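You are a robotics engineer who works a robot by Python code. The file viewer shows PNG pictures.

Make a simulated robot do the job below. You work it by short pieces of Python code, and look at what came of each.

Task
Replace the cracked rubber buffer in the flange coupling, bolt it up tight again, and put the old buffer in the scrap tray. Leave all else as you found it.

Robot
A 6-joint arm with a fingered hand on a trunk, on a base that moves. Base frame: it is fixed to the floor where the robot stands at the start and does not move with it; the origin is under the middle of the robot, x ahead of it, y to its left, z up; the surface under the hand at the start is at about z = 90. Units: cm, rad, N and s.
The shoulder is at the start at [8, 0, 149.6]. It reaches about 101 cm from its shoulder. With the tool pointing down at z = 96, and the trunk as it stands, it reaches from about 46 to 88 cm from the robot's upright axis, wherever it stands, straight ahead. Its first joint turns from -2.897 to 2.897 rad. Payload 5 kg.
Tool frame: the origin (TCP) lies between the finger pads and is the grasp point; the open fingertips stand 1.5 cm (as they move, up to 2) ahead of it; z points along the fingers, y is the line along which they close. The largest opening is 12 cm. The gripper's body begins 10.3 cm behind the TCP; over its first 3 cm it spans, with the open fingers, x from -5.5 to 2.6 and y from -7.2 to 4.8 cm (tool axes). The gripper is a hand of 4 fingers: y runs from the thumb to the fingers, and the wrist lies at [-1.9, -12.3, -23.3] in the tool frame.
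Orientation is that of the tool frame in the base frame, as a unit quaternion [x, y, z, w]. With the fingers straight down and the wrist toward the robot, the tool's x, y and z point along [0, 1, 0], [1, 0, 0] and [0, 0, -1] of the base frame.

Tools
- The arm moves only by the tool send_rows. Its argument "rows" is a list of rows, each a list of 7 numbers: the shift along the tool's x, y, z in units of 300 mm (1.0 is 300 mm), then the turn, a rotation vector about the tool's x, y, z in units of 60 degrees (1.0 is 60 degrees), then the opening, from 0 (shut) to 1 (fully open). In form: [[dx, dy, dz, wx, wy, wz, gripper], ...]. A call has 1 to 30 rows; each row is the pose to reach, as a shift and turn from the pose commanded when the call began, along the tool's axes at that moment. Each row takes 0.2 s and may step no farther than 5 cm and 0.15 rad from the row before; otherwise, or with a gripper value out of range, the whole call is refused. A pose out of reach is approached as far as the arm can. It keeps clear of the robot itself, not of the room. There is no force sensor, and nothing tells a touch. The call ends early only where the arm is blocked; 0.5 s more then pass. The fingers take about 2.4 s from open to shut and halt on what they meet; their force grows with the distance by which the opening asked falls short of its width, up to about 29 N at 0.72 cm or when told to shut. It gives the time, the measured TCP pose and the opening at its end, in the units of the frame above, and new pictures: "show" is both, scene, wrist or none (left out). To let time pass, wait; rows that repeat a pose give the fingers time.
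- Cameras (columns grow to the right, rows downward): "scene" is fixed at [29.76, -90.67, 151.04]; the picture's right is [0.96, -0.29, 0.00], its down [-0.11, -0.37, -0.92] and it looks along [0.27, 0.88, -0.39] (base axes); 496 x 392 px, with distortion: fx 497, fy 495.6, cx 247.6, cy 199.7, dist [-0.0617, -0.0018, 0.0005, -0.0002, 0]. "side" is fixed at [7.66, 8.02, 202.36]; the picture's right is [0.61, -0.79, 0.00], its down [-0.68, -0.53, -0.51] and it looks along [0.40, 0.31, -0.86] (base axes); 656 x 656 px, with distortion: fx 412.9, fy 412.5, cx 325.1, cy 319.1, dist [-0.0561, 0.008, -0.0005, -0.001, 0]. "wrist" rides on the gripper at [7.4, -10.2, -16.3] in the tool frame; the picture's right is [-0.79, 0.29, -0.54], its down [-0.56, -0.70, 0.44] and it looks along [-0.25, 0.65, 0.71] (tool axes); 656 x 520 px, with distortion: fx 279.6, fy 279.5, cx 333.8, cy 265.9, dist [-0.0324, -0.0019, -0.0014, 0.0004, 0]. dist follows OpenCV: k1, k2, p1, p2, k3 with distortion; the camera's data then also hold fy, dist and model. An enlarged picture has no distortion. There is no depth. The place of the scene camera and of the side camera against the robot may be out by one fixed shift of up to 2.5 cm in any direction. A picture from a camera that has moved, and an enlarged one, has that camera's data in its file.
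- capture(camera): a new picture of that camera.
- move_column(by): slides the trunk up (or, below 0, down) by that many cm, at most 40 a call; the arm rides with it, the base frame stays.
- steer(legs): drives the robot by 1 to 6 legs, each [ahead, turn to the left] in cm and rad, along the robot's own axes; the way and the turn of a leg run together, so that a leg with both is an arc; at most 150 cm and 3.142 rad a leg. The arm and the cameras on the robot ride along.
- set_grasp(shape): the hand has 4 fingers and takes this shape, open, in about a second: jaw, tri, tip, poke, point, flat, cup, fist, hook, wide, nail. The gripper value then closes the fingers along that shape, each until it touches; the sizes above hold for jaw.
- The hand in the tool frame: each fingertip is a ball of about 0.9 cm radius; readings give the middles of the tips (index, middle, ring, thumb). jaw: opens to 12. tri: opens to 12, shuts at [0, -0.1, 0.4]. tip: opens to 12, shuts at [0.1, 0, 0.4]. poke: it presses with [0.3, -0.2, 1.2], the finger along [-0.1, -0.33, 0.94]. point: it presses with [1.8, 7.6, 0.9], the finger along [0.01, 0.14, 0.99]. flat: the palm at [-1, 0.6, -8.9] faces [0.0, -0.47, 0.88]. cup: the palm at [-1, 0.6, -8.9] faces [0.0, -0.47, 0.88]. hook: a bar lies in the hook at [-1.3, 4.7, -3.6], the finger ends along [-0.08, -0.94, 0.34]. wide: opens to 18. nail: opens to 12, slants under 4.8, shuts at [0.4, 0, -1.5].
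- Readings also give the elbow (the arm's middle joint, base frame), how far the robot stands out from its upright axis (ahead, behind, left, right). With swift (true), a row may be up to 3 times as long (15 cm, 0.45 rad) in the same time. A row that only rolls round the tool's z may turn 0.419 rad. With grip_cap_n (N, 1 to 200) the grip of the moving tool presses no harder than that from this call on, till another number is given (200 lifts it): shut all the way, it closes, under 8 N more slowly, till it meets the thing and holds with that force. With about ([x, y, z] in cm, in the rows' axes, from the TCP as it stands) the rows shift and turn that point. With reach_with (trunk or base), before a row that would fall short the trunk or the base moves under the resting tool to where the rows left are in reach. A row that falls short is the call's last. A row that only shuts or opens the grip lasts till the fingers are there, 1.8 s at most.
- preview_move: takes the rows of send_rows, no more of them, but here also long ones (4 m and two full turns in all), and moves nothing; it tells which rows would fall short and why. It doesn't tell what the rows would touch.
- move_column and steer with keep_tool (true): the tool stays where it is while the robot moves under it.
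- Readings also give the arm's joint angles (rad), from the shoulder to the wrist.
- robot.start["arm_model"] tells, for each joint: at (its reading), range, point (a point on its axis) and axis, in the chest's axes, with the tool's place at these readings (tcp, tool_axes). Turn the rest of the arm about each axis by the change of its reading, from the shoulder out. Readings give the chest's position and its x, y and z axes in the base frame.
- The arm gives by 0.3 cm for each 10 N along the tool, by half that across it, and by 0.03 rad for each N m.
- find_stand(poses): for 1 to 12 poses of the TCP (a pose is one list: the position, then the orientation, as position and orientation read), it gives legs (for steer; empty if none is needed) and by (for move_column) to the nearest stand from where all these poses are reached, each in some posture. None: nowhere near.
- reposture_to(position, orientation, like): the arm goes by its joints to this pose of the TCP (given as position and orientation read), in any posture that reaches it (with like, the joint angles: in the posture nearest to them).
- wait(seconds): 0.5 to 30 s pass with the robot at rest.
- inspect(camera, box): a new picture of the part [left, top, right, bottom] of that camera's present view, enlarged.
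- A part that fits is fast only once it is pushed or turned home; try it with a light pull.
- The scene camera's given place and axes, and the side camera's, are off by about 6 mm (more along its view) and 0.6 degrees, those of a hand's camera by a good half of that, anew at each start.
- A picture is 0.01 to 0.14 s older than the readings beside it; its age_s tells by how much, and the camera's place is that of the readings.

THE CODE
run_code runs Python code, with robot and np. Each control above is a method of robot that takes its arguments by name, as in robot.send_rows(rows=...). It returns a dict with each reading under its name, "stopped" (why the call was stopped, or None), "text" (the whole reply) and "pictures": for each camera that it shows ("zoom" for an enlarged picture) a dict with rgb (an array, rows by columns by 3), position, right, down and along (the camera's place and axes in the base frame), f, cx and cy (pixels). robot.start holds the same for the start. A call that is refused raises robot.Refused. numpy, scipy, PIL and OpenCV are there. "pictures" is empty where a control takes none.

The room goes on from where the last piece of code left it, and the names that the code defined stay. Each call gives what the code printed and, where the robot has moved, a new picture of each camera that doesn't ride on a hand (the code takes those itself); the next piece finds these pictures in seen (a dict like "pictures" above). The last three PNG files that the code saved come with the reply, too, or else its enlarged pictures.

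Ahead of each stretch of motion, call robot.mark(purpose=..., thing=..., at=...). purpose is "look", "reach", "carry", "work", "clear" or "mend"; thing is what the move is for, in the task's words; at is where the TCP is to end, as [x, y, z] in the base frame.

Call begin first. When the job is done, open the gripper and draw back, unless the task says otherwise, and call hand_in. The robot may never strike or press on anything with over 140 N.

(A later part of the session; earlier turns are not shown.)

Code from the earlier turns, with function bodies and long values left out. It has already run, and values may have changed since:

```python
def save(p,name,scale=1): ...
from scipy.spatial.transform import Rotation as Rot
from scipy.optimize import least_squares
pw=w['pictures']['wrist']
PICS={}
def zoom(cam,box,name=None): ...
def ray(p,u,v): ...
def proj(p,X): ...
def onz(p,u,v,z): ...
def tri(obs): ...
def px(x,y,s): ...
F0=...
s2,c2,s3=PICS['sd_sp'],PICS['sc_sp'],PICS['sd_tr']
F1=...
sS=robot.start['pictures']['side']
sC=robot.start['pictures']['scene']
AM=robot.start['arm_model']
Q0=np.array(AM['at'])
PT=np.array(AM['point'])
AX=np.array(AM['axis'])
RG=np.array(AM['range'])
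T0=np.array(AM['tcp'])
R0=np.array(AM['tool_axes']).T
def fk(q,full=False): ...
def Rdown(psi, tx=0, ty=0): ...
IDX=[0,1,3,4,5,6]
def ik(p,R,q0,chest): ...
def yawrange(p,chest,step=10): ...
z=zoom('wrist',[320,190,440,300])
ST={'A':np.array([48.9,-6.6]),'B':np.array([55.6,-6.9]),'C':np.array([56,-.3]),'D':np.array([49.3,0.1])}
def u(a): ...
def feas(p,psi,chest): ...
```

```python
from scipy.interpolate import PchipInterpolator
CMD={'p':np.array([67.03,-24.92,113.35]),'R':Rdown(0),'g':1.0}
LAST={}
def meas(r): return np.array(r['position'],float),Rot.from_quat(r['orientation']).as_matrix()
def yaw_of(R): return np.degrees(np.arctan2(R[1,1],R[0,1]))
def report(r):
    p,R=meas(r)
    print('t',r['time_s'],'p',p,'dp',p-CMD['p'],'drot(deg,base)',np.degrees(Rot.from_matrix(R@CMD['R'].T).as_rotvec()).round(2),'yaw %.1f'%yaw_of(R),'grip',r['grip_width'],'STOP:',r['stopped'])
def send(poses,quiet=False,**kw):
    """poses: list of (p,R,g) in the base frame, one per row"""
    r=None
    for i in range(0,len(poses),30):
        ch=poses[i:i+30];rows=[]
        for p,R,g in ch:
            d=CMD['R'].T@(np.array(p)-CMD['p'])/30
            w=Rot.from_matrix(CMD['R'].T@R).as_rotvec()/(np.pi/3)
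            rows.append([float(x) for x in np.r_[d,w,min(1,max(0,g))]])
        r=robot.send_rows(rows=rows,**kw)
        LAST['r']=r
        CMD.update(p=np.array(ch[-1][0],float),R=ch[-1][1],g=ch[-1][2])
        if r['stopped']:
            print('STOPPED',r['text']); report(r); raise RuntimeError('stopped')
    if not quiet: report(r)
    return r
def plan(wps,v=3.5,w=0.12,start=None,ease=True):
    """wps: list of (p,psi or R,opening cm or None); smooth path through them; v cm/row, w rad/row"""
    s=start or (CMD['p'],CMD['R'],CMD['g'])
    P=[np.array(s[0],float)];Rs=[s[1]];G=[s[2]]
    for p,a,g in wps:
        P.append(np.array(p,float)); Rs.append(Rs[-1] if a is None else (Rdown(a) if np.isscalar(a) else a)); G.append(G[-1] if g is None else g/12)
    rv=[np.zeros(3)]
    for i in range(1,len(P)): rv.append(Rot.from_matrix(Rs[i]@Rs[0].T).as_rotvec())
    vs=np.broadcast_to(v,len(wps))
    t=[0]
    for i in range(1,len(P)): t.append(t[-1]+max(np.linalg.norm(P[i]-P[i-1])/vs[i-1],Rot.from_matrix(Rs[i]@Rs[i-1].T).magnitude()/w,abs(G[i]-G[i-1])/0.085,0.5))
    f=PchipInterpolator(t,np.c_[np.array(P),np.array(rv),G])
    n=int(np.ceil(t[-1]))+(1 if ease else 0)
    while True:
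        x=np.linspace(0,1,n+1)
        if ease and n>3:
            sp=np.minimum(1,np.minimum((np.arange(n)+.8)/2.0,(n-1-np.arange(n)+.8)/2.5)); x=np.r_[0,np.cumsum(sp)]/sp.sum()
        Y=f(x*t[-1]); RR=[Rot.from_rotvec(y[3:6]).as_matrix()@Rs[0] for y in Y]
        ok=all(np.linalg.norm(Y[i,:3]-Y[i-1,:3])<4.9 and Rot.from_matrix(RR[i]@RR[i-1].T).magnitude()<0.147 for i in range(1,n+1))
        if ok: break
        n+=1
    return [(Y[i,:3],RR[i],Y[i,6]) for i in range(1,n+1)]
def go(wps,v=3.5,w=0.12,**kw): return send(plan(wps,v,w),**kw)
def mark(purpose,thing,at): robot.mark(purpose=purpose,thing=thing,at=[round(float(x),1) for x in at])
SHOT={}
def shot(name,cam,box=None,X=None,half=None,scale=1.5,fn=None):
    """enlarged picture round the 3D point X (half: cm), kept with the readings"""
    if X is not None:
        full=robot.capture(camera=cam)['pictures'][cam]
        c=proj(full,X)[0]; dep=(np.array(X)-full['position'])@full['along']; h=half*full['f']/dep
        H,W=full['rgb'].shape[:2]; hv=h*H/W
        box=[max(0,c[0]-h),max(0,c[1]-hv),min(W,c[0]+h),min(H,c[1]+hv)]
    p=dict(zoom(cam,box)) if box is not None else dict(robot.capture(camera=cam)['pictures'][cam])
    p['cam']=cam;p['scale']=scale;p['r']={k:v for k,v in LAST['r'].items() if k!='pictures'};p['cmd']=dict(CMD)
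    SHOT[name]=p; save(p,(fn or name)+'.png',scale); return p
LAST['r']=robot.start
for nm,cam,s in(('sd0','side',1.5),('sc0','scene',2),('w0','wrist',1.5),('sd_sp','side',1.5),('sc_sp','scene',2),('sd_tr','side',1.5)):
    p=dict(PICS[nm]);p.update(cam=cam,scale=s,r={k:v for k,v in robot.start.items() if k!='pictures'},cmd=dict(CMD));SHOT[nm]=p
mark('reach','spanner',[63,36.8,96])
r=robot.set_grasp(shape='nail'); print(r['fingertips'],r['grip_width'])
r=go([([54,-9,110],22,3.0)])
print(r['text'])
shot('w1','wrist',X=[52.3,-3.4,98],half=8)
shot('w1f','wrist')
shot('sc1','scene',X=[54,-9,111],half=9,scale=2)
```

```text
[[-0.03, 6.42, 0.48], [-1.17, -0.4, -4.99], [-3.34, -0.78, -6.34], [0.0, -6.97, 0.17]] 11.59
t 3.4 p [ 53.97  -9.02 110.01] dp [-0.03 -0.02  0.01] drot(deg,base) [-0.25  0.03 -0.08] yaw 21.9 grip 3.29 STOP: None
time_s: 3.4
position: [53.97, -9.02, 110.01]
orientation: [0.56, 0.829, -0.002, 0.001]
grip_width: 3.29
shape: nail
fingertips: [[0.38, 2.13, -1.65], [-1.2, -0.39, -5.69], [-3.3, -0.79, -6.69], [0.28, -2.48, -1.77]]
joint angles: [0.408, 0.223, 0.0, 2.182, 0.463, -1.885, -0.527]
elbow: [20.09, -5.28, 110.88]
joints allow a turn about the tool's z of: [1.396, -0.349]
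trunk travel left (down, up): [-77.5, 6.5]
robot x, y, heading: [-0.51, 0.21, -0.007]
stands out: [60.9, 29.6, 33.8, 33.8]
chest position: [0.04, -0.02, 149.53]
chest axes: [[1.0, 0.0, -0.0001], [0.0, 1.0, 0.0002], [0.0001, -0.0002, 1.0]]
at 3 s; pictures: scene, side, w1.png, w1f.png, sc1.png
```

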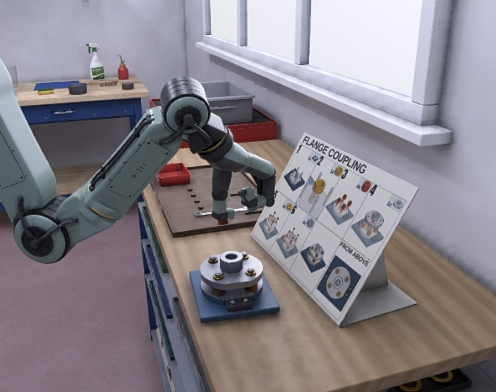

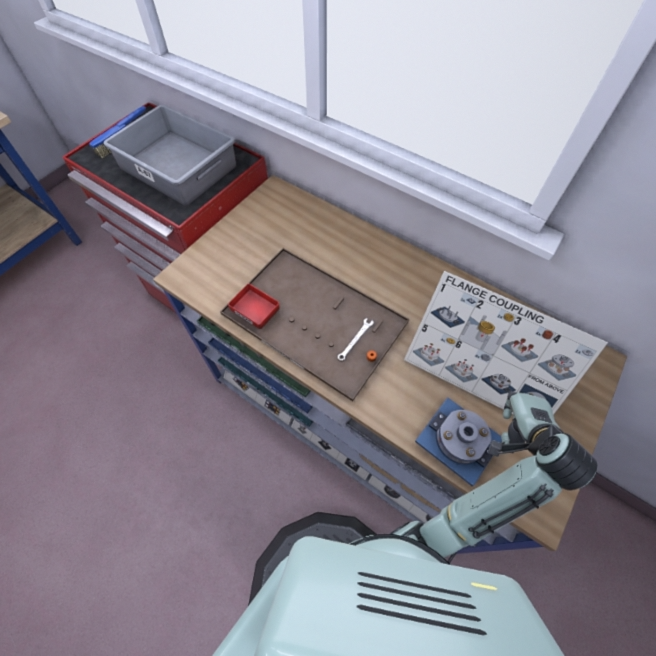

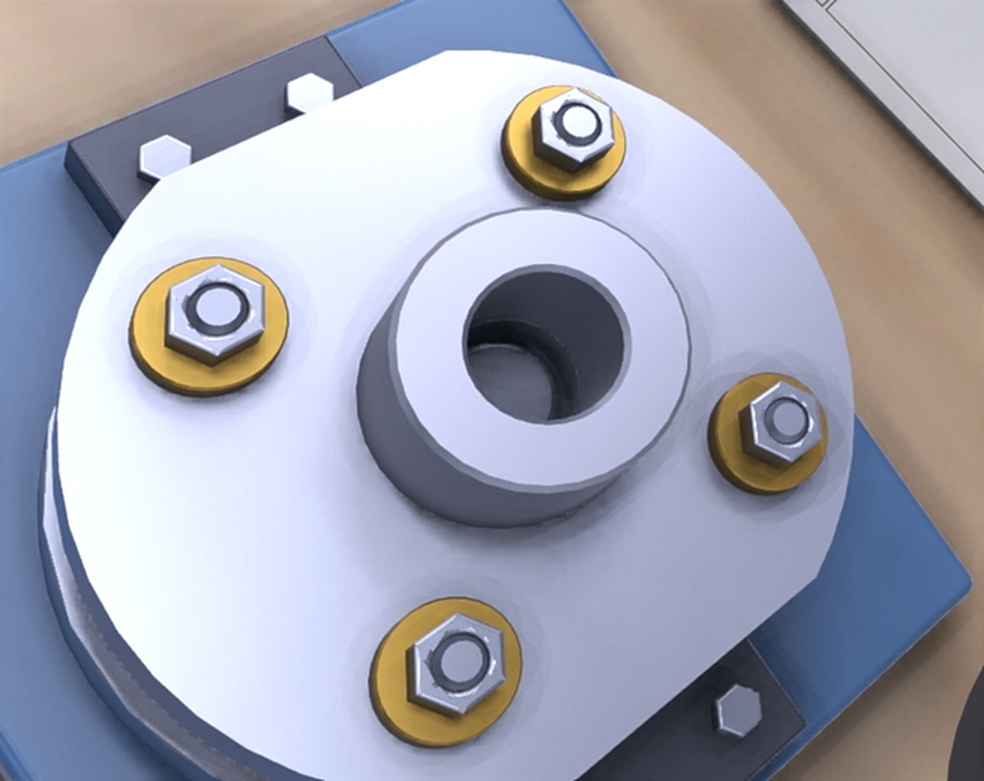

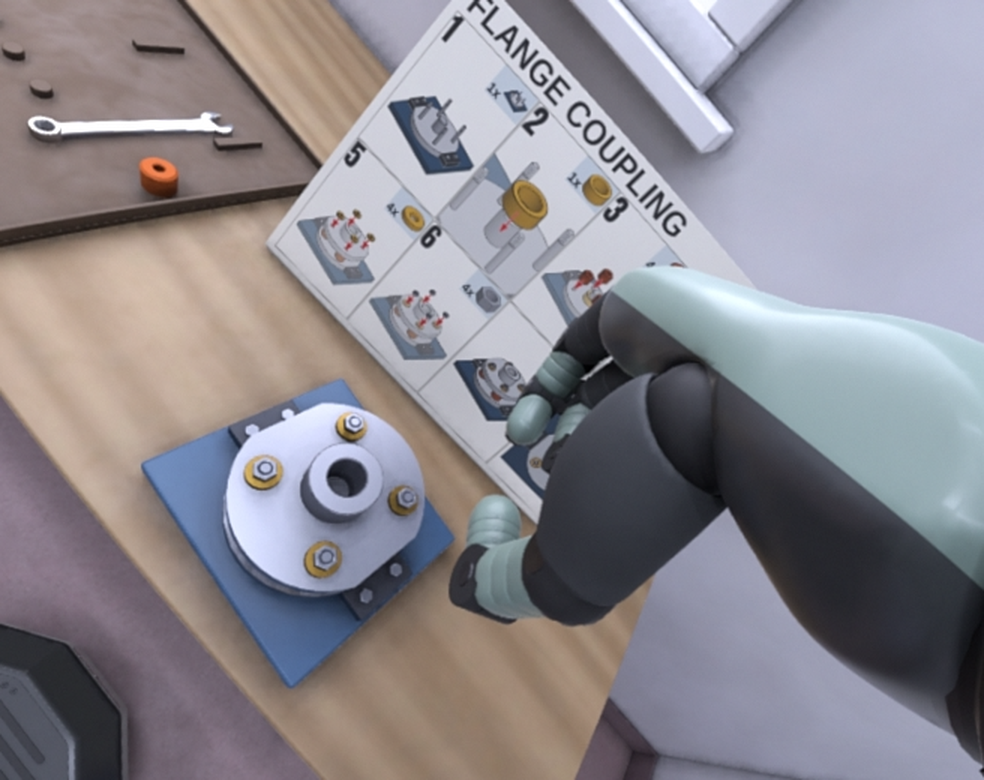

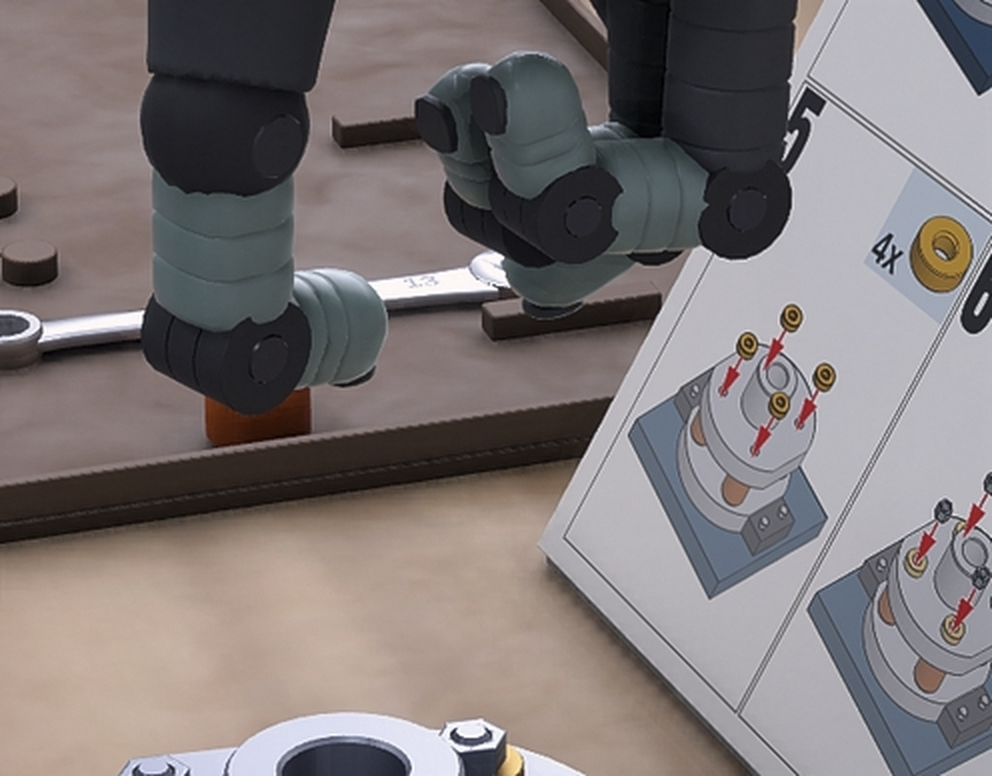

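```python
shot('w1h','wrist',box=[280,230,420,430])
shot('w1t','wrist',box=[0,10,200,150])
shot('sd1','side',X=[54,-9,111],half=7)
```

```text
at 3 s; pictures: w1h.png, w1t.png, sd1.png
```

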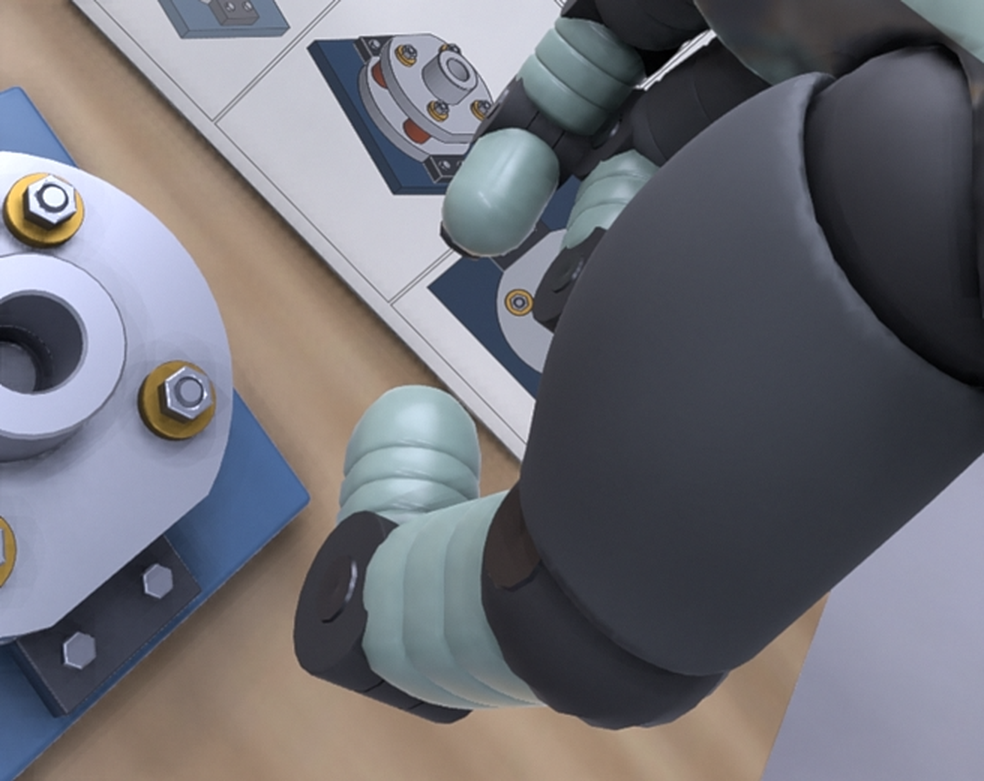

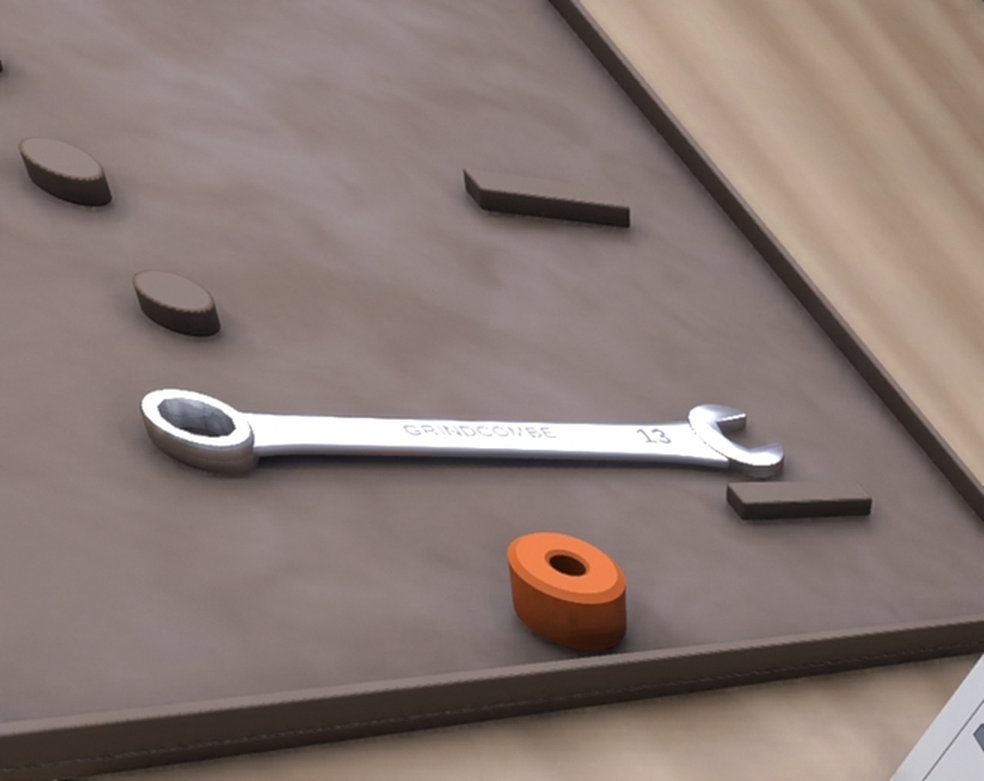

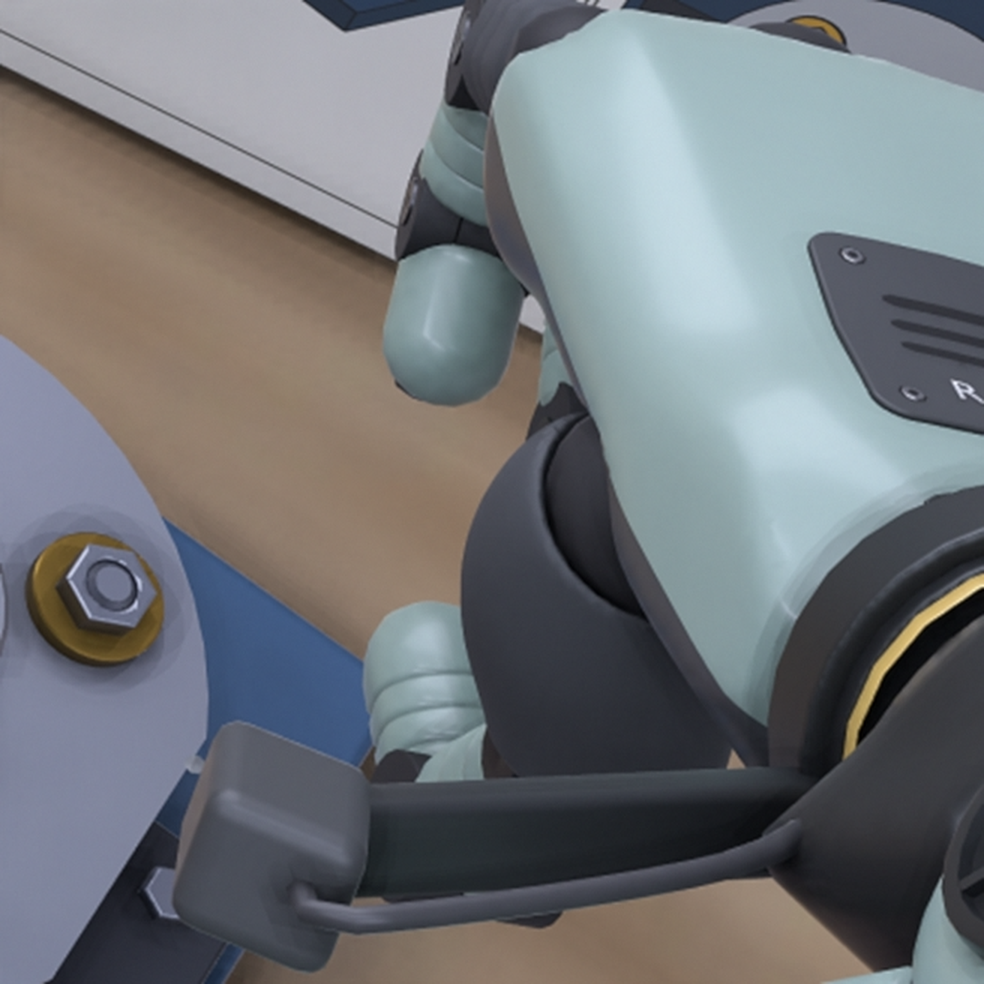

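```python
OBS=[]  # (shot, point, x, y, sigma in shown px)
def add(sh,d,sig=2.0):
    global OBS
    OBS=[o for o in OBS if not(o[0]==sh and o[1] in d)]
    for k,v in d.items():
        if v is not None: OBS.append((sh,k,v[0],v[1],sig))
add('sd0',{k:v[0] for k,v in F0.items()});add('sc0',{k:v[1] for k,v in F0.items()});add('w0',{k:v[2] for k,v in F0.items()})
add('sd_sp',{k:v[0] for k,v in F1.items()});add('sc_sp',{k:v[1] for k,v in F1.items()})
add('sd0',{'cb3':(199,222),'cb4':(131,315),'flat3':(320,172)})
add('w1',{'A':(461,661),'B':(786,417),'C':(578,121),'D':(218,306),'hub':(547,344),'cb1':(739,709),'clampc':(805,722),'flat2':(817,576),'cb3':(310,92),'cb4':(165,156),'flat3':(447,50)})
add('w1t',{'ring':(195,413),'buf':(567,564),'peg1':(174,291),'peg2':(62,159),'jawL':(746,412),'bar1a':(747,502),'bar1b':(871,498),'bar2a':(484,191)})
add('w1h',{'@0':(484,213),'@3':(415,447)},6);add('sd1',{'@0':(445,345),'@3':(425,665)},6);add('sc1',{'@3':(335,325)},6)
CAL={'scene':np.zeros(6),'side':np.zeros(6),'wrist':np.zeros(6),'stop':{}}
PTS={}
def key(s): return round(float(s['r']['time_s']),2)
def toolpose(s,cal=None):
    cal=cal or CAL
    p,R=meas(s['r']); d=cal['stop'].get(key(s))
    if d is not None: return p+d[:3],Rot.from_rotvec(d[3:]).as_matrix()@R
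    return p,R
def C(s,cal=None):
    """camera of a shot, corrected, in the pixels of the picture as shown"""
    if isinstance(s,str): s=SHOT[s]
    cal=cal or CAL
    M=np.stack([s['right'],s['down'],s['along']],1).astype(float);o=np.array(s['position'],float);c=cal[s['cam']]
    if s['cam']=='wrist':
        p,R=meas(s['r']);Mt=R.T@M;ot=R.T@(o-p)
        p,R=toolpose(s,cal)
        M=R@Rot.from_rotvec(c[3:]).as_matrix()@Mt;o=p+R@(ot+c[:3])
    else: M=Rot.from_rotvec(c[3:]).as_matrix()@M;o=o+c[:3]
    k=s['scale']
    return {'position':o,'right':M[:,0],'down':M[:,1],'along':M[:,2],'f':s['f']*k,'fy':s.get('fy',s['f'])*k,'cx':(s['cx']+.5)*k-.5,'cy':(s['cy']+.5)*k-.5,'dist':s.get('dist')}
def BA(show=True,sp=0.03,sr=0.001):
    cnt={}
    for o in OBS: cnt.setdefault(o[1],[]).append(o)
    names=[n for n in cnt if n[0]!='@' and len(cnt[n])>1]
    for n in names:
        if n not in PTS: PTS[n]=tri([(C(o[0]),o[2],o[3]) for o in cnt[n]])[0]
    ob=[o for o in OBS if o[1] in names or o[1][0]=='@']
    stops=sorted({key(SHOT[o[0]]) for o in ob if SHOT[o[0]]['cam']=='wrist' or o[1][0]=='@'})
    x0=np.r_[CAL['scene'],CAL['side'],CAL['wrist'],np.concatenate([CAL['stop'].get(k,np.zeros(6)) for k in stops]),np.concatenate([PTS[n] for n in names])]
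    def un(x):
        cal={'scene':x[:6],'side':x[6:12],'wrist':x[12:18],'stop':{k:x[18+6*i:24+6*i] for i,k in enumerate(stops)}}
        j=18+6*len(stops);return cal,{n:x[j+3*i:j+3*i+3] for i,n in enumerate(names)}
    def res(x):
        cal,P=un(x);cams={};r=[]
        for sh,n,a,b,sg in ob:
            if sh not in cams: cams[sh]=C(sh,cal)
            if n[0]=='@':
                p,R=toolpose(SHOT[sh],cal);X=p+R@np.array(SHOT[sh]['r']['fingertips'][int(n[1])])
            else: X=P[n]
            r.append((proj(cams[sh],X)[0]-[a,b])/sg)
        m=(cal['scene'][:3]+cal['side'][:3])/2
        r+=[m/1.5,(cal['scene'][:3]-cal['side'][:3])/0.85,cal['scene'][3:]/.01,cal['side'][3:]/.01,cal['wrist'][:3]/.3,cal['wrist'][3:]/.006]
        for k in stops: r+=[cal['stop'][k][:3]/sp,cal['stop'][k][3:]/sr]
        return np.concatenate(r)
    s=least_squares(res,x0,x_scale='jac',loss='soft_l1',f_scale=2)
    cal,P=un(s.x);CAL.update(cal);PTS.update(P)
    cov=np.linalg.pinv(s.jac.T@s.jac);sd_=np.sqrt(np.diag(cov));j=18+6*len(stops)
    if show:
        for k in('scene','side','wrist'): print(k,CAL[k][:3],np.degrees(CAL[k][3:]))
        print('wrist sd',sd_[12:15],np.degrees(sd_[15:18]))
        for i,n in enumerate(names): print(n,P[n],'+-',sd_[j+3*i:j+3*i+3].round(2))
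        rr=s.fun[:2*len(ob)].reshape(-1,2);print('rms',np.sqrt((rr**2).mean()))
        for o,e in zip(ob,rr):
            if np.linalg.norm(e)>1.8: print('  big',o,(e*o[4]).round(1))
BA()
```

```text
scene [ 0.908  0.046 -1.094] [-0.038  0.295  0.003]
side [ 1.033 -0.491 -0.893] [ 0.305 -0.184 -0.673]
wrist [-0.371  0.102  0.224] [ 0.065 -0.202  0.117]
wrist sd [0.108 0.112 0.112] [0.235 0.229 0.166]
A [49.393 -6.981 97.973] +- [0.1  0.09 0.14]
B [56.066 -7.387 97.96 ] +- [0.11 0.09 0.13]
C [56.512 -0.765 97.94 ] +- [0.12 0.1  0.14]
D [49.847 -0.337 97.97 ] +- [0.11 0.1  0.14]
hub [52.953 -3.879 99.296] +- [0.11 0.09 0.13]
cb1 [ 53.878 -11.273  93.283] +- [0.12 0.1  0.16]
cb2 [ 51.052 -11.078  93.288] +- [0.11 0.1  0.16]
clampc [ 54.89  -12.482  92.818] +- [0.12 0.1  0.16]
flat1 [50.004 -9.698 96.756] +- [0.1  0.09 0.14]
flat2 [ 55.198 -10.045  96.69 ] +- [0.11 0.09 0.14]
ring [53.74  35.732 91.715] +- [0.22 0.29 0.29]
buf [59.18  28.711 92.921] +- [0.22 0.25 0.25]
peg1 [55.545 40.799 91.502] +- [0.24 0.33 0.31]
peg2 [55.4   45.801 91.486] +- [0.25 0.36 0.33]
jawL [69.604 37.177 91.28 ] +- [0.29 0.32 0.3 ]
jawR [70.109 35.783 91.165] +- [0.29 0.31 0.3 ]
bar1a [66.827 32.683 91.451] +- [0.26 0.28 0.28]
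bar1b [71.746 32.823 91.448] +- [0.28 0.29 0.29]
bar2a [66.469 47.282 91.403] +- [0.3  0.39 0.34]
cb3 [54.776  3.323 93.461] +- [0.16 0.13 0.27]
cb4 [51.997  3.508 93.423] +- [0.15 0.13 0.26]
flat3 [55.924  1.872 96.812] +- [0.16 0.11 0.25]
rms 0.5823194225415367
  big ('w0', 'clampc', 238, 455, 2.0) [-3.6 -2.3]
  big ('sd1', '@0', 445, 345, 6) [-6.7 15. ]
  big ('sd1', '@3', 425, 665, 6) [11.8 -6.6]
at 3 s; pictures: none, as the robot has not moved
```

```python
shot('sc_b','scene',box=[240,120,420,335],scale=2)
shot('sd_b','side',box=[395,255,620,440])
shot('sd_wr','side',box=[470,380,620,500])
c=C('sd_sp')
a=onz(c,399,690,91.35);b=onz(c,660,355,91.35);print(a,b,np.degrees(np.arctan2(*(b-a)[1::-1])))
print(np.linalg.norm(onz(c,483,551,91.35)-onz(c,526,584,91.35)))
```

```text
[55.731 35.662 91.35 ] [66.55  35.843 91.35 ] 0.953954723299393
1.2841675757163347
at 3 s; pictures: sc_b.png, sd_b.png, sd_wr.png
```

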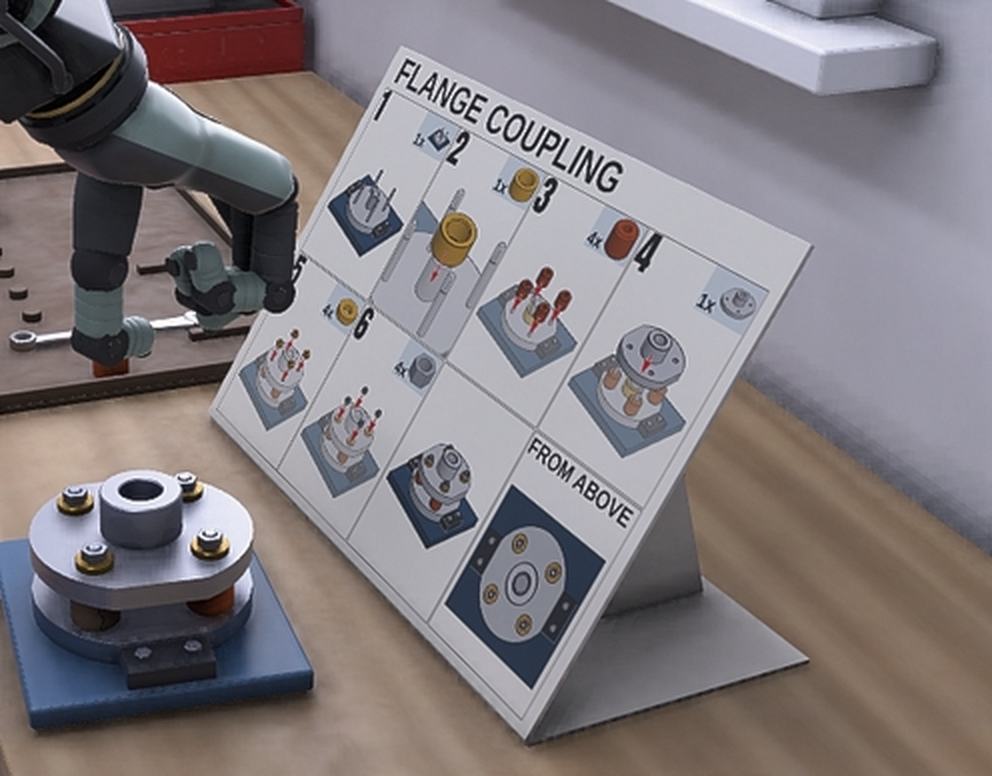

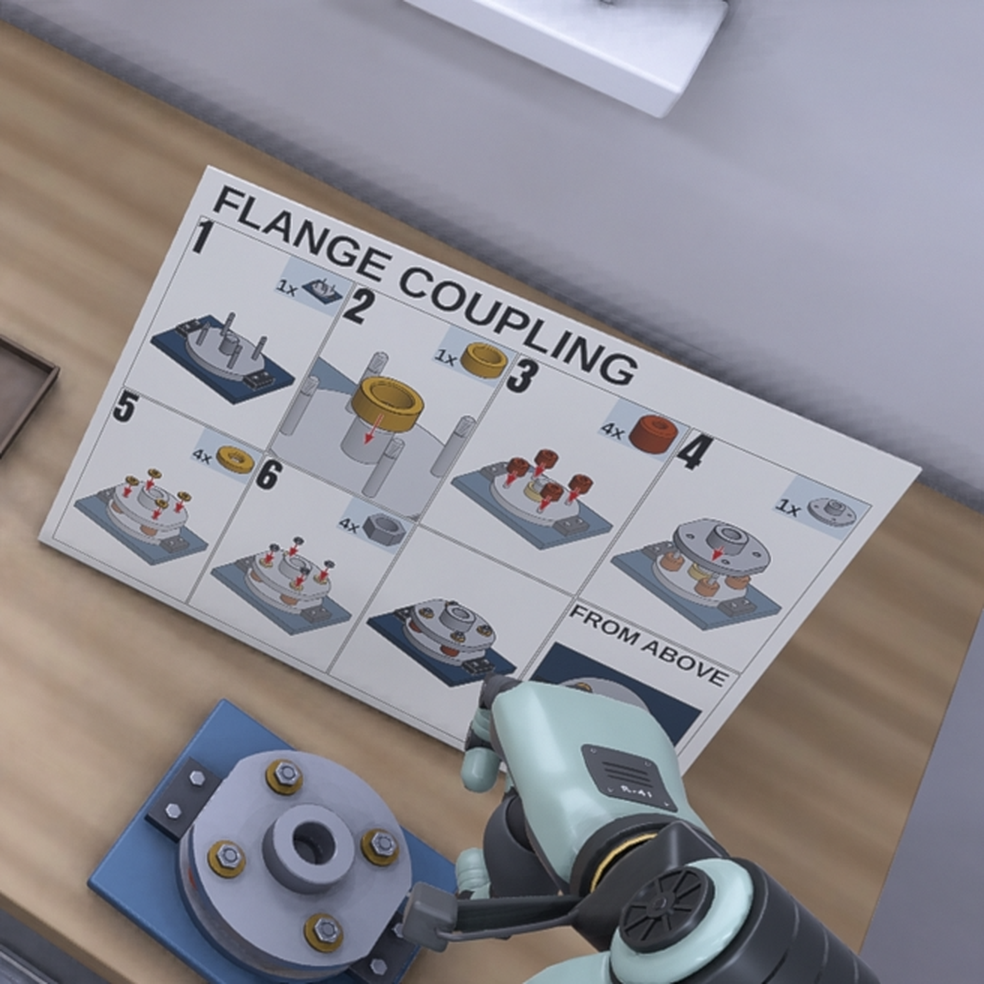

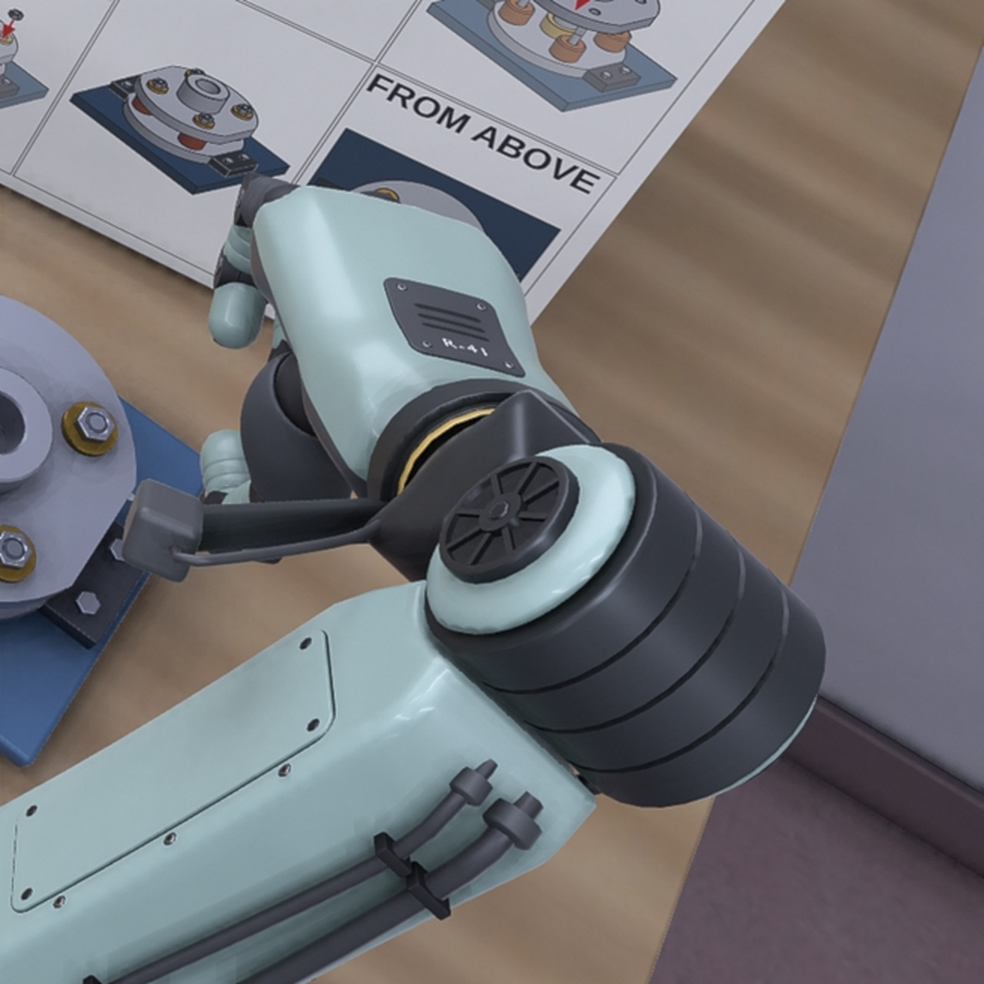

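```python
add('sc_b',{'bTL':(401,46),'bTR':(810,243),'bBL':(209,411),'bBR':(526,738)},1.5)
add('sd_b',{'bTL':(208,166),'bTR':(920,467),'bBL':(39,538)},1.5)
add('w0',{'bBR':(752,177)},2); add('w1f',{'bBL':(267,245)},1.5)
BA(show=False)
for k in('bTL','bTR','bBL','bBR','A','B','C','D','ring'):print(k,PTS[k])
for k in('scene','side','wrist'): print(k,CAL[k][:3],np.degrees(CAL[k][3:]))
def board_dist(X):
    o=PTS['bBL'];e1=PTS['bBR']-o;e2=PTS['bTL']-o
    s=np.clip((X-o)@e1/(e1@e1),0,1);t=np.clip((X-o)@e2/(e2@e2),0,1)
    return np.linalg.norm(X-o-s*e1-t*e2)
CHEST=np.array([0.04,-0.01,149.53])
def clearance(poses):
    q=np.array(LAST['r']['joint angles']);out=[]
    for p,R,g in poses:
        q,e=ik(p,R,q,CHEST);_,_,pts=fk(q,True);W=pts[5]+CHEST
        ax=np.cross(pts[5]-pts[4],pts[6]-pts[5]);ax/=np.linalg.norm(ax)
        dw=min(board_dist(W+ax*s) for s in(-5,0,5))-4.5
        dh=min(board_dist(p+R@np.array([x,y,z])) for x in(-6,2.9) for y in(-8,8) for z in(-10,0))
        dc=board_dist(p+R@np.array([8.4,-10.2,-16.3]))-2.5
        out.append([dw,dh,dc,e])
    out=np.array(out);print('clear wrist/hand/cam',out[:,:3].min(0),'ik err',out[:,3].max().round(4),'q end',q)
pl=plan([([55,14,107],58,None),([60.5,33,99.5],88,None),([63.2,35.8,93.2],91,2.5)])
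clearance(pl); clearance([(np.array([63.2,35.8,90.1]),Rdown(91),0)]); print(len(pl))
```

```text
bTL [ 79.375  22.33  116.656]
bTR [ 84.426 -19.201 116.644]
bBL [64.49  20.474 90.825]
bBR [ 69.479 -21.044  90.67 ]
A [49.379 -6.982 98.002]
B [56.044 -7.386 97.986]
C [56.487 -0.77  97.969]
D [49.831 -0.342 98.002]
ring [53.694 35.656 91.805]
scene [ 1.017  0.137 -1.25 ] [0.03  0.345 0.03 ]
side [ 1.132 -0.442 -0.975] [ 0.272 -0.151 -0.684]
wrist [-0.379  0.095  0.201] [ 0.081 -0.181  0.104]
clear wrist/hand/cam [ 4.901  4.739 15.574] ik err 0.0 q end [-0.39   0.657  0.     0.935  0.61  -1.367 -1.256]
clear wrist/hand/cam [ 3.587  6.781 14.118] ik err 0.0 q end [-0.39   0.675  0.     0.811  0.625 -1.281 -1.32 ]
16
at 3 s; pictures: none, as the robot has not moved
```

```python
mark('reach','spanner',[63.2,35.8,93.2])
r=send(pl); print(r['fingertips'],r['joint angles'])
shot('w2','wrist',X=[58,35.5,91.3],half=10)
shot('sc2','scene',X=[62,35.8,93],half=10,scale=2)
shot('w2f','wrist')
```

```text
t 7.1 p [63.18 35.97 93.13] dp [-0.02  0.17 -0.07] drot(deg,base) [-0.12  0.23 -0.08] yaw 90.9 grip 2.53 STOP: None
[[0.37, 2.15, -1.6], [-1.12, -0.37, -5.53], [-3.25, -0.79, -6.5], [0.32, -2.24, -1.52]] [-0.391, 0.663, 0.0, 0.918, 0.609, -1.361, -1.257]
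at 7 s; pictures: scene, side, w2.png, sc2.png, w2f.png
```

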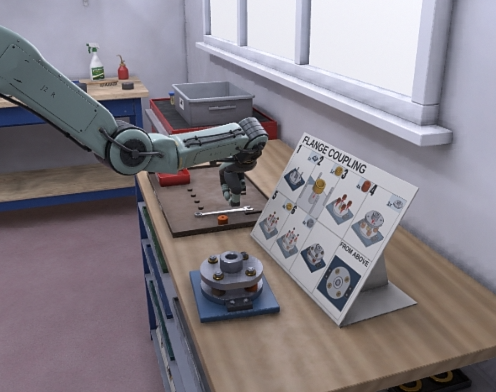

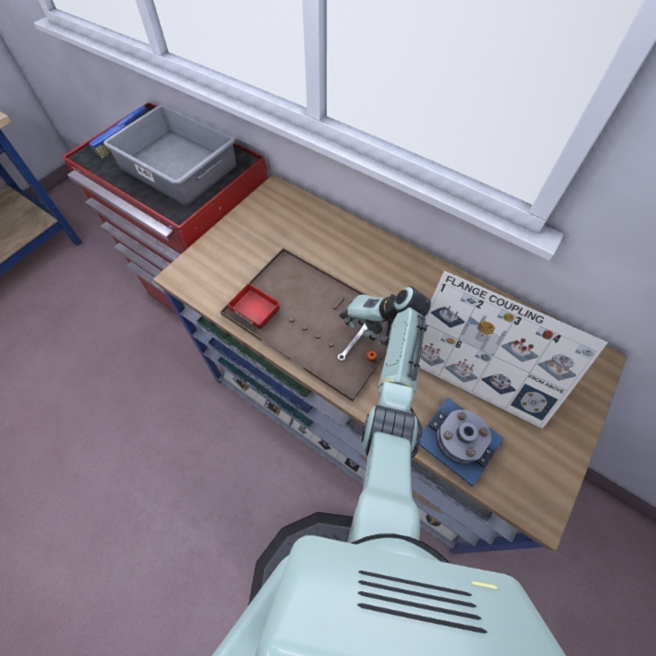

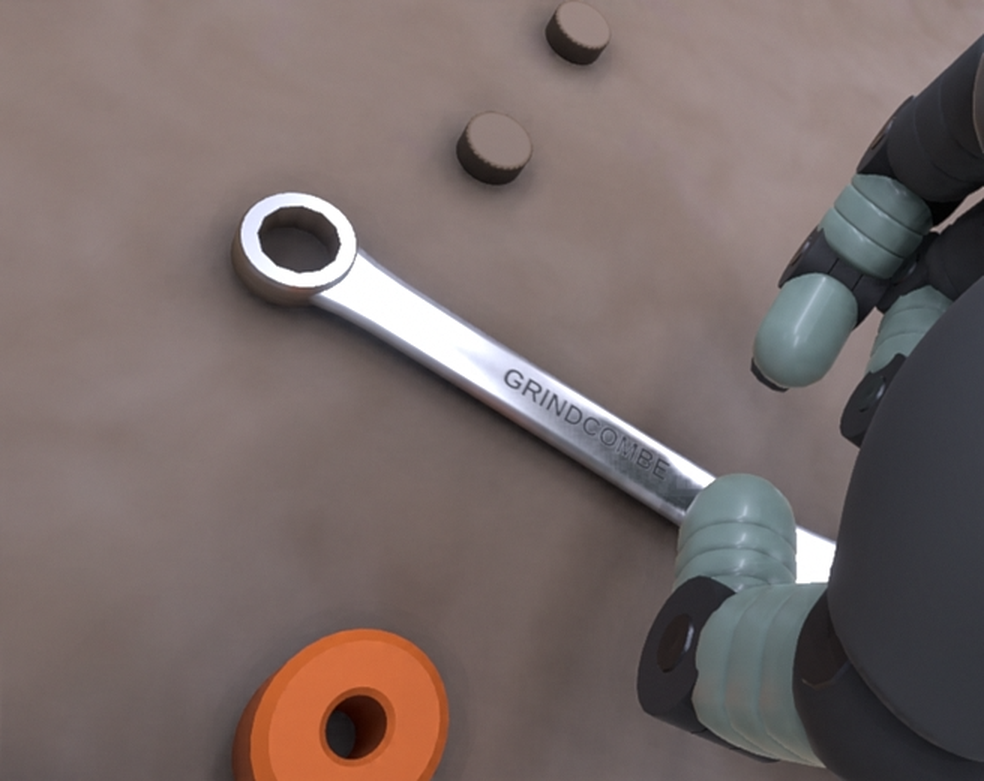

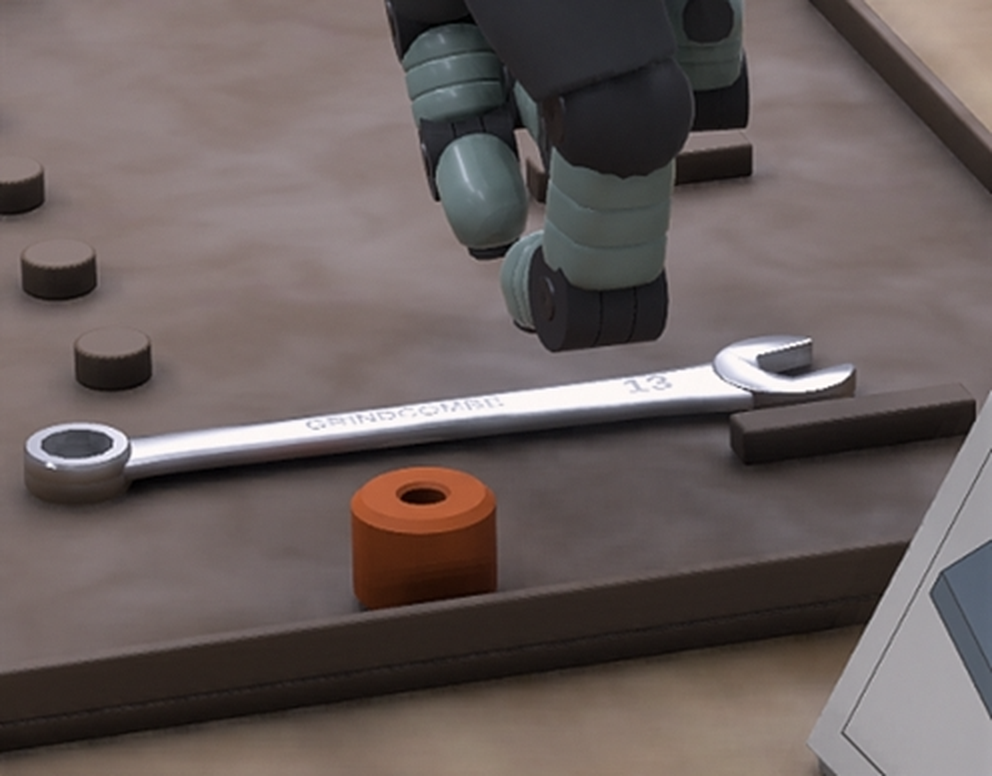

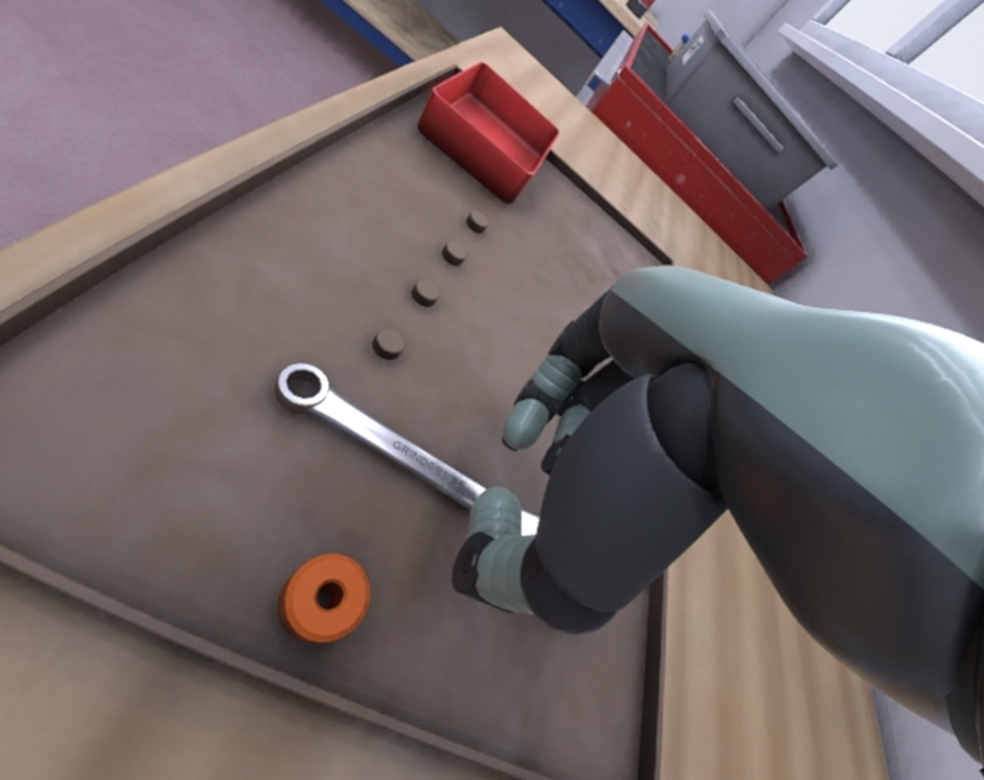

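```python
add('w2',{'ring':(298,239),'buf':(360,725),'peg1':(498,141),'peg2':(580,26)})
add('w2f',{'peg3':(455,250),'peg4':(478,220)},1.5); add('sd_tr',{'peg3':(666,567),'peg4':(565,503)})
add('sc2',{'ring':(76,444),'buf':(423,493),'peg1':(113,341),'peg2':(58,253),'jawL':(811,338),'bar1a':(742,433),'bar1b':(975,399)})
add('sc2',{'@0':(485,205)},6); add('w2',{'@0':(795,345),'@3':(742,528)},6)
BA()
c=C('w2')
for a,b in [((420,292),(384,337)),((690,466),(655,506))]:
    A_=onz(c,*a,PTS['ring'][2]-.35);B_=onz(c,*b,PTS['ring'][2]-.55);print(A_,B_)
shot('w2r','wrist',X=PTS['ring'],half=2.4)
```

```text
scene [ 1.15   0.349 -1.071] [-0.131  0.338  0.128]
side [ 1.108 -0.142 -1.153] [ 0.041 -0.166 -0.617]
wrist [-0.316  0.067  0.173] [ 0.117 -0.366  0.063]
wrist sd [0.07  0.083 0.084] [0.165 0.124 0.093]
A [49.338 -7.03  98.04 ] +- [0.06 0.05 0.1 ]
B [55.997 -7.428 98.028] +- [0.07 0.05 0.1 ]
C [56.429 -0.815 97.992] +- [0.07 0.05 0.1 ]
D [49.779 -0.395 98.019] +- [0.06 0.05 0.1 ]
hub [52.887 -3.922 99.348] +- [0.06 0.05 0.1 ]
cb1 [ 53.813 -11.326  93.387] +- [0.07 0.05 0.11]
cb2 [ 50.995 -11.135  93.392] +- [0.07 0.06 0.11]
clampc [ 54.823 -12.533  92.928] +- [0.08 0.06 0.11]
flat1 [49.955 -9.744 96.836] +- [0.07 0.06 0.11]
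flat2 [ 55.132 -10.086  96.774] +- [0.07 0.05 0.11]
ring [53.58  35.515 91.707] +- [0.06 0.09 0.12]
buf [59.035 28.567 92.934] +- [0.06 0.07 0.11]
peg1 [55.362 40.543 91.545] +- [0.06 0.11 0.13]
peg2 [55.199 45.506 91.521] +- [0.07 0.13 0.14]
jawL [69.38  36.964 91.306] +- [0.08 0.12 0.15]
jawR [69.877 35.575 91.19 ] +- [0.09 0.12 0.16]
bar1a [66.601 32.488 91.481] +- [0.08 0.11 0.14]
bar1b [71.533 32.634 91.484] +- [0.09 0.11 0.15]
bar2a [66.225 47.012 91.414] +- [0.09 0.15 0.16]
cb3 [54.665  3.237 93.575] +- [0.1  0.06 0.21]
cb4 [51.895  3.418 93.534] +- [0.08 0.06 0.2 ]
flat3 [55.817  1.806 96.91 ] +- [0.11 0.06 0.21]
bTL [ 79.237  22.346 116.58 ] +- [0.16 0.13 0.17]
bTR [ 84.349 -19.12  116.696] +- [0.15 0.1  0.16]
bBL [64.378 20.372 90.811] +- [0.11 0.13 0.18]
bBR [ 69.41  -21.084  90.79 ] +- [0.12 0.1  0.18]
peg3 [55.015 50.466 91.54 ] +- [0.1  0.17 0.2 ]
peg4 [54.932 55.496 91.433] +- [0.11 0.19 0.21]
rms 0.5532298080773067
  big ('w0', 'clampc', 238, 455, 2.0) [-3.8 -2.3]
  big ('w1t', 'bar1a', 747, 502, 2.0) [-4.1  0.8]
  big ('sd1', '@0', 445, 345, 6) [-4.5 14. ]
  big ('sd1', '@3', 425, 665, 6) [13.7 -6.9]
[55.974 36.196 91.357] [55.934 35.018 91.157]
[62.898 36.24  91.357] [62.58  35.064 91.157]
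at 7 s; pictures: w2r.png
```

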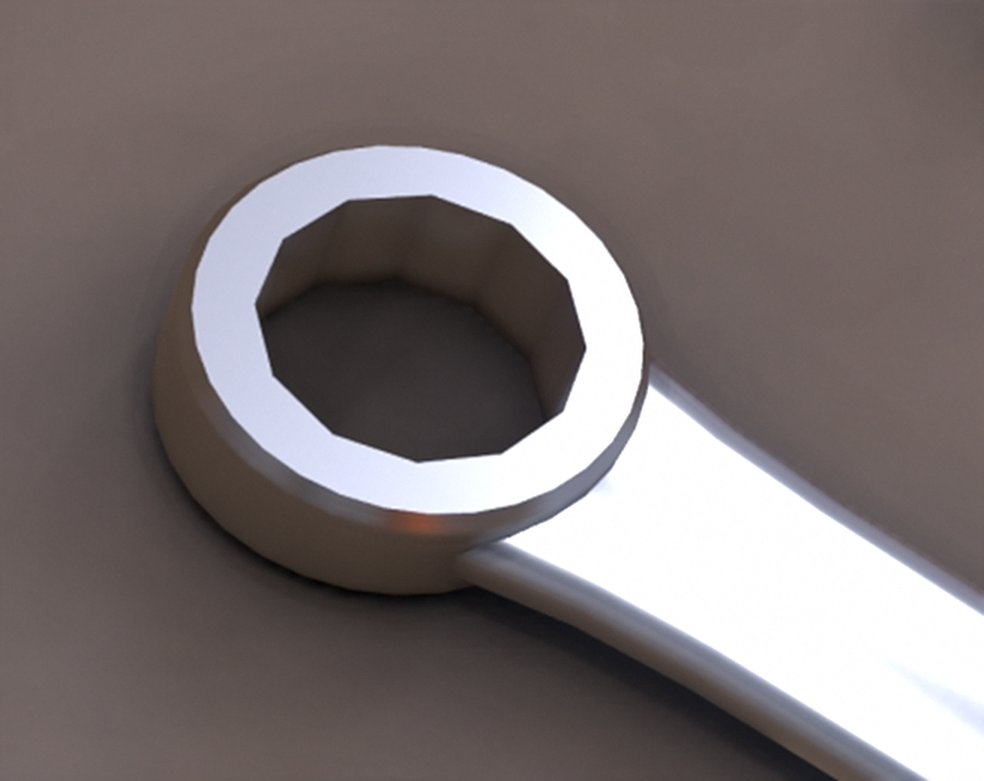

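```python
c=C('w2r');zt=PTS['ring'][2]
V=np.array([onz(c,*v,zt) for v in [(255,303),(283,240),(347,201),(430,195),(511,223),(568,280),(586,348),(563,411),(501,453),(418,463),(333,435),(273,376)]])
m=V.mean(0);print(m,np.linalg.norm(V-m,axis=1),np.degrees(np.arctan2(*(V-m)[:,1::-1].T)).round(1))
print('outer',[np.linalg.norm(onz(c,*v,zt)-m).round(3) for v in[(192,305),(390,146),(643,345),(440,513)]])
# ring bottom: inner vertex (400,277) lies under (430,195)
o,d=ray(c,400,277);P_=V[3];t=((P_-o)[:2]@d[:2])/(d[:2]@d[:2]);print('ring bottom',o+t*d)
for a in [(650,385),(720,440),(984,617),(507,541),(600,585),(927,780)]: print(a,onz(c,*a,zt-0.22))
c=C('w1')
NV={'D':[(217,264),(264,284),(264,330),(215,358),(166,334),(170,290)],'A':[(459,612),(501,629),(506,679),(462,714),(417,697),(413,646)],'B':[(782,381),(819,400),(821,440),(787,462),(750,441),(747,402)],'C':[(579,86),(611,108),(611,143),(577,163),(541,143),(546,106)]}
for k,vs in NV.items():
    V=np.array([onz(c,*v,97.9) for v in vs]);m=V.mean(0)
    print(k,m,np.linalg.norm(V-m,axis=1).mean().round(3),(np.degrees(np.arctan2(*(V-m)[:,1::-1].T))%60).round(0))
```

```text
[53.612 35.526 91.707] [0.745 0.745 0.744 0.746 0.752 0.748 0.744 0.747 0.744 0.749 0.749 0.745] [-148.9 -178.4  152.1  122.2   92.    61.5   31.5    1.7  -28.3  -57.9  -88.1 -118.3]
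outer [np.float64(1.011), np.float64(1.013), np.float64(1.015), np.float64(1.009)]
ring bottom [53.234 36.163 90.862]
(650, 385) [54.573 36.065 91.487]
(720, 440) [55.007 36.02  91.487]
(984, 617) [56.585 35.994 91.487]
(507, 541) [54.53  34.91  91.487]
(600, 585) [54.997 34.977 91.487]
(927, 780) [56.821 35.035 91.487]
D [49.758 -0.407 97.9  ] 0.752 [56. 58. 58. 56. 55. 58.]
A [49.359 -7.055 97.9  ] 0.748 [55. 59. 59. 56. 59. 59.]
B [55.982 -7.457 97.9  ] 0.766 [53. 51. 55. 53. 51. 56.]
C [56.415 -0.839 97.9  ] 0.733 [51. 56. 55. 51. 56. 54.]
at 7 s; pictures: none, as the robot has not moved
```

```python
mark('reach','spanner',[63.9,35.7,90.35])
r=go([([63.85,35.65,91.5],91,None),([63.9,35.62,90.35],91,None)],v=[1.0,0.4]); print(r['fingertips'])
shot('w3','wrist',X=[63.5,35.7,91.5],half=4.5)
shot('sc3','scene',X=[63.5,35.8,92],half=7,scale=2)
```

```text
t 8.7 p [63.85 35.65 90.16] dp [-0.05  0.03 -0.19] drot(deg,base) [-0.12  0.11 -0.08] yaw 90.9 grip 2.53 STOP: None
[[0.37, 2.15, -1.6], [-1.12, -0.37, -5.53], [-3.25, -0.79, -6.5], [0.31, -2.29, -1.68]]
at 9 s; pictures: scene, side, w3.png, sc3.png
```

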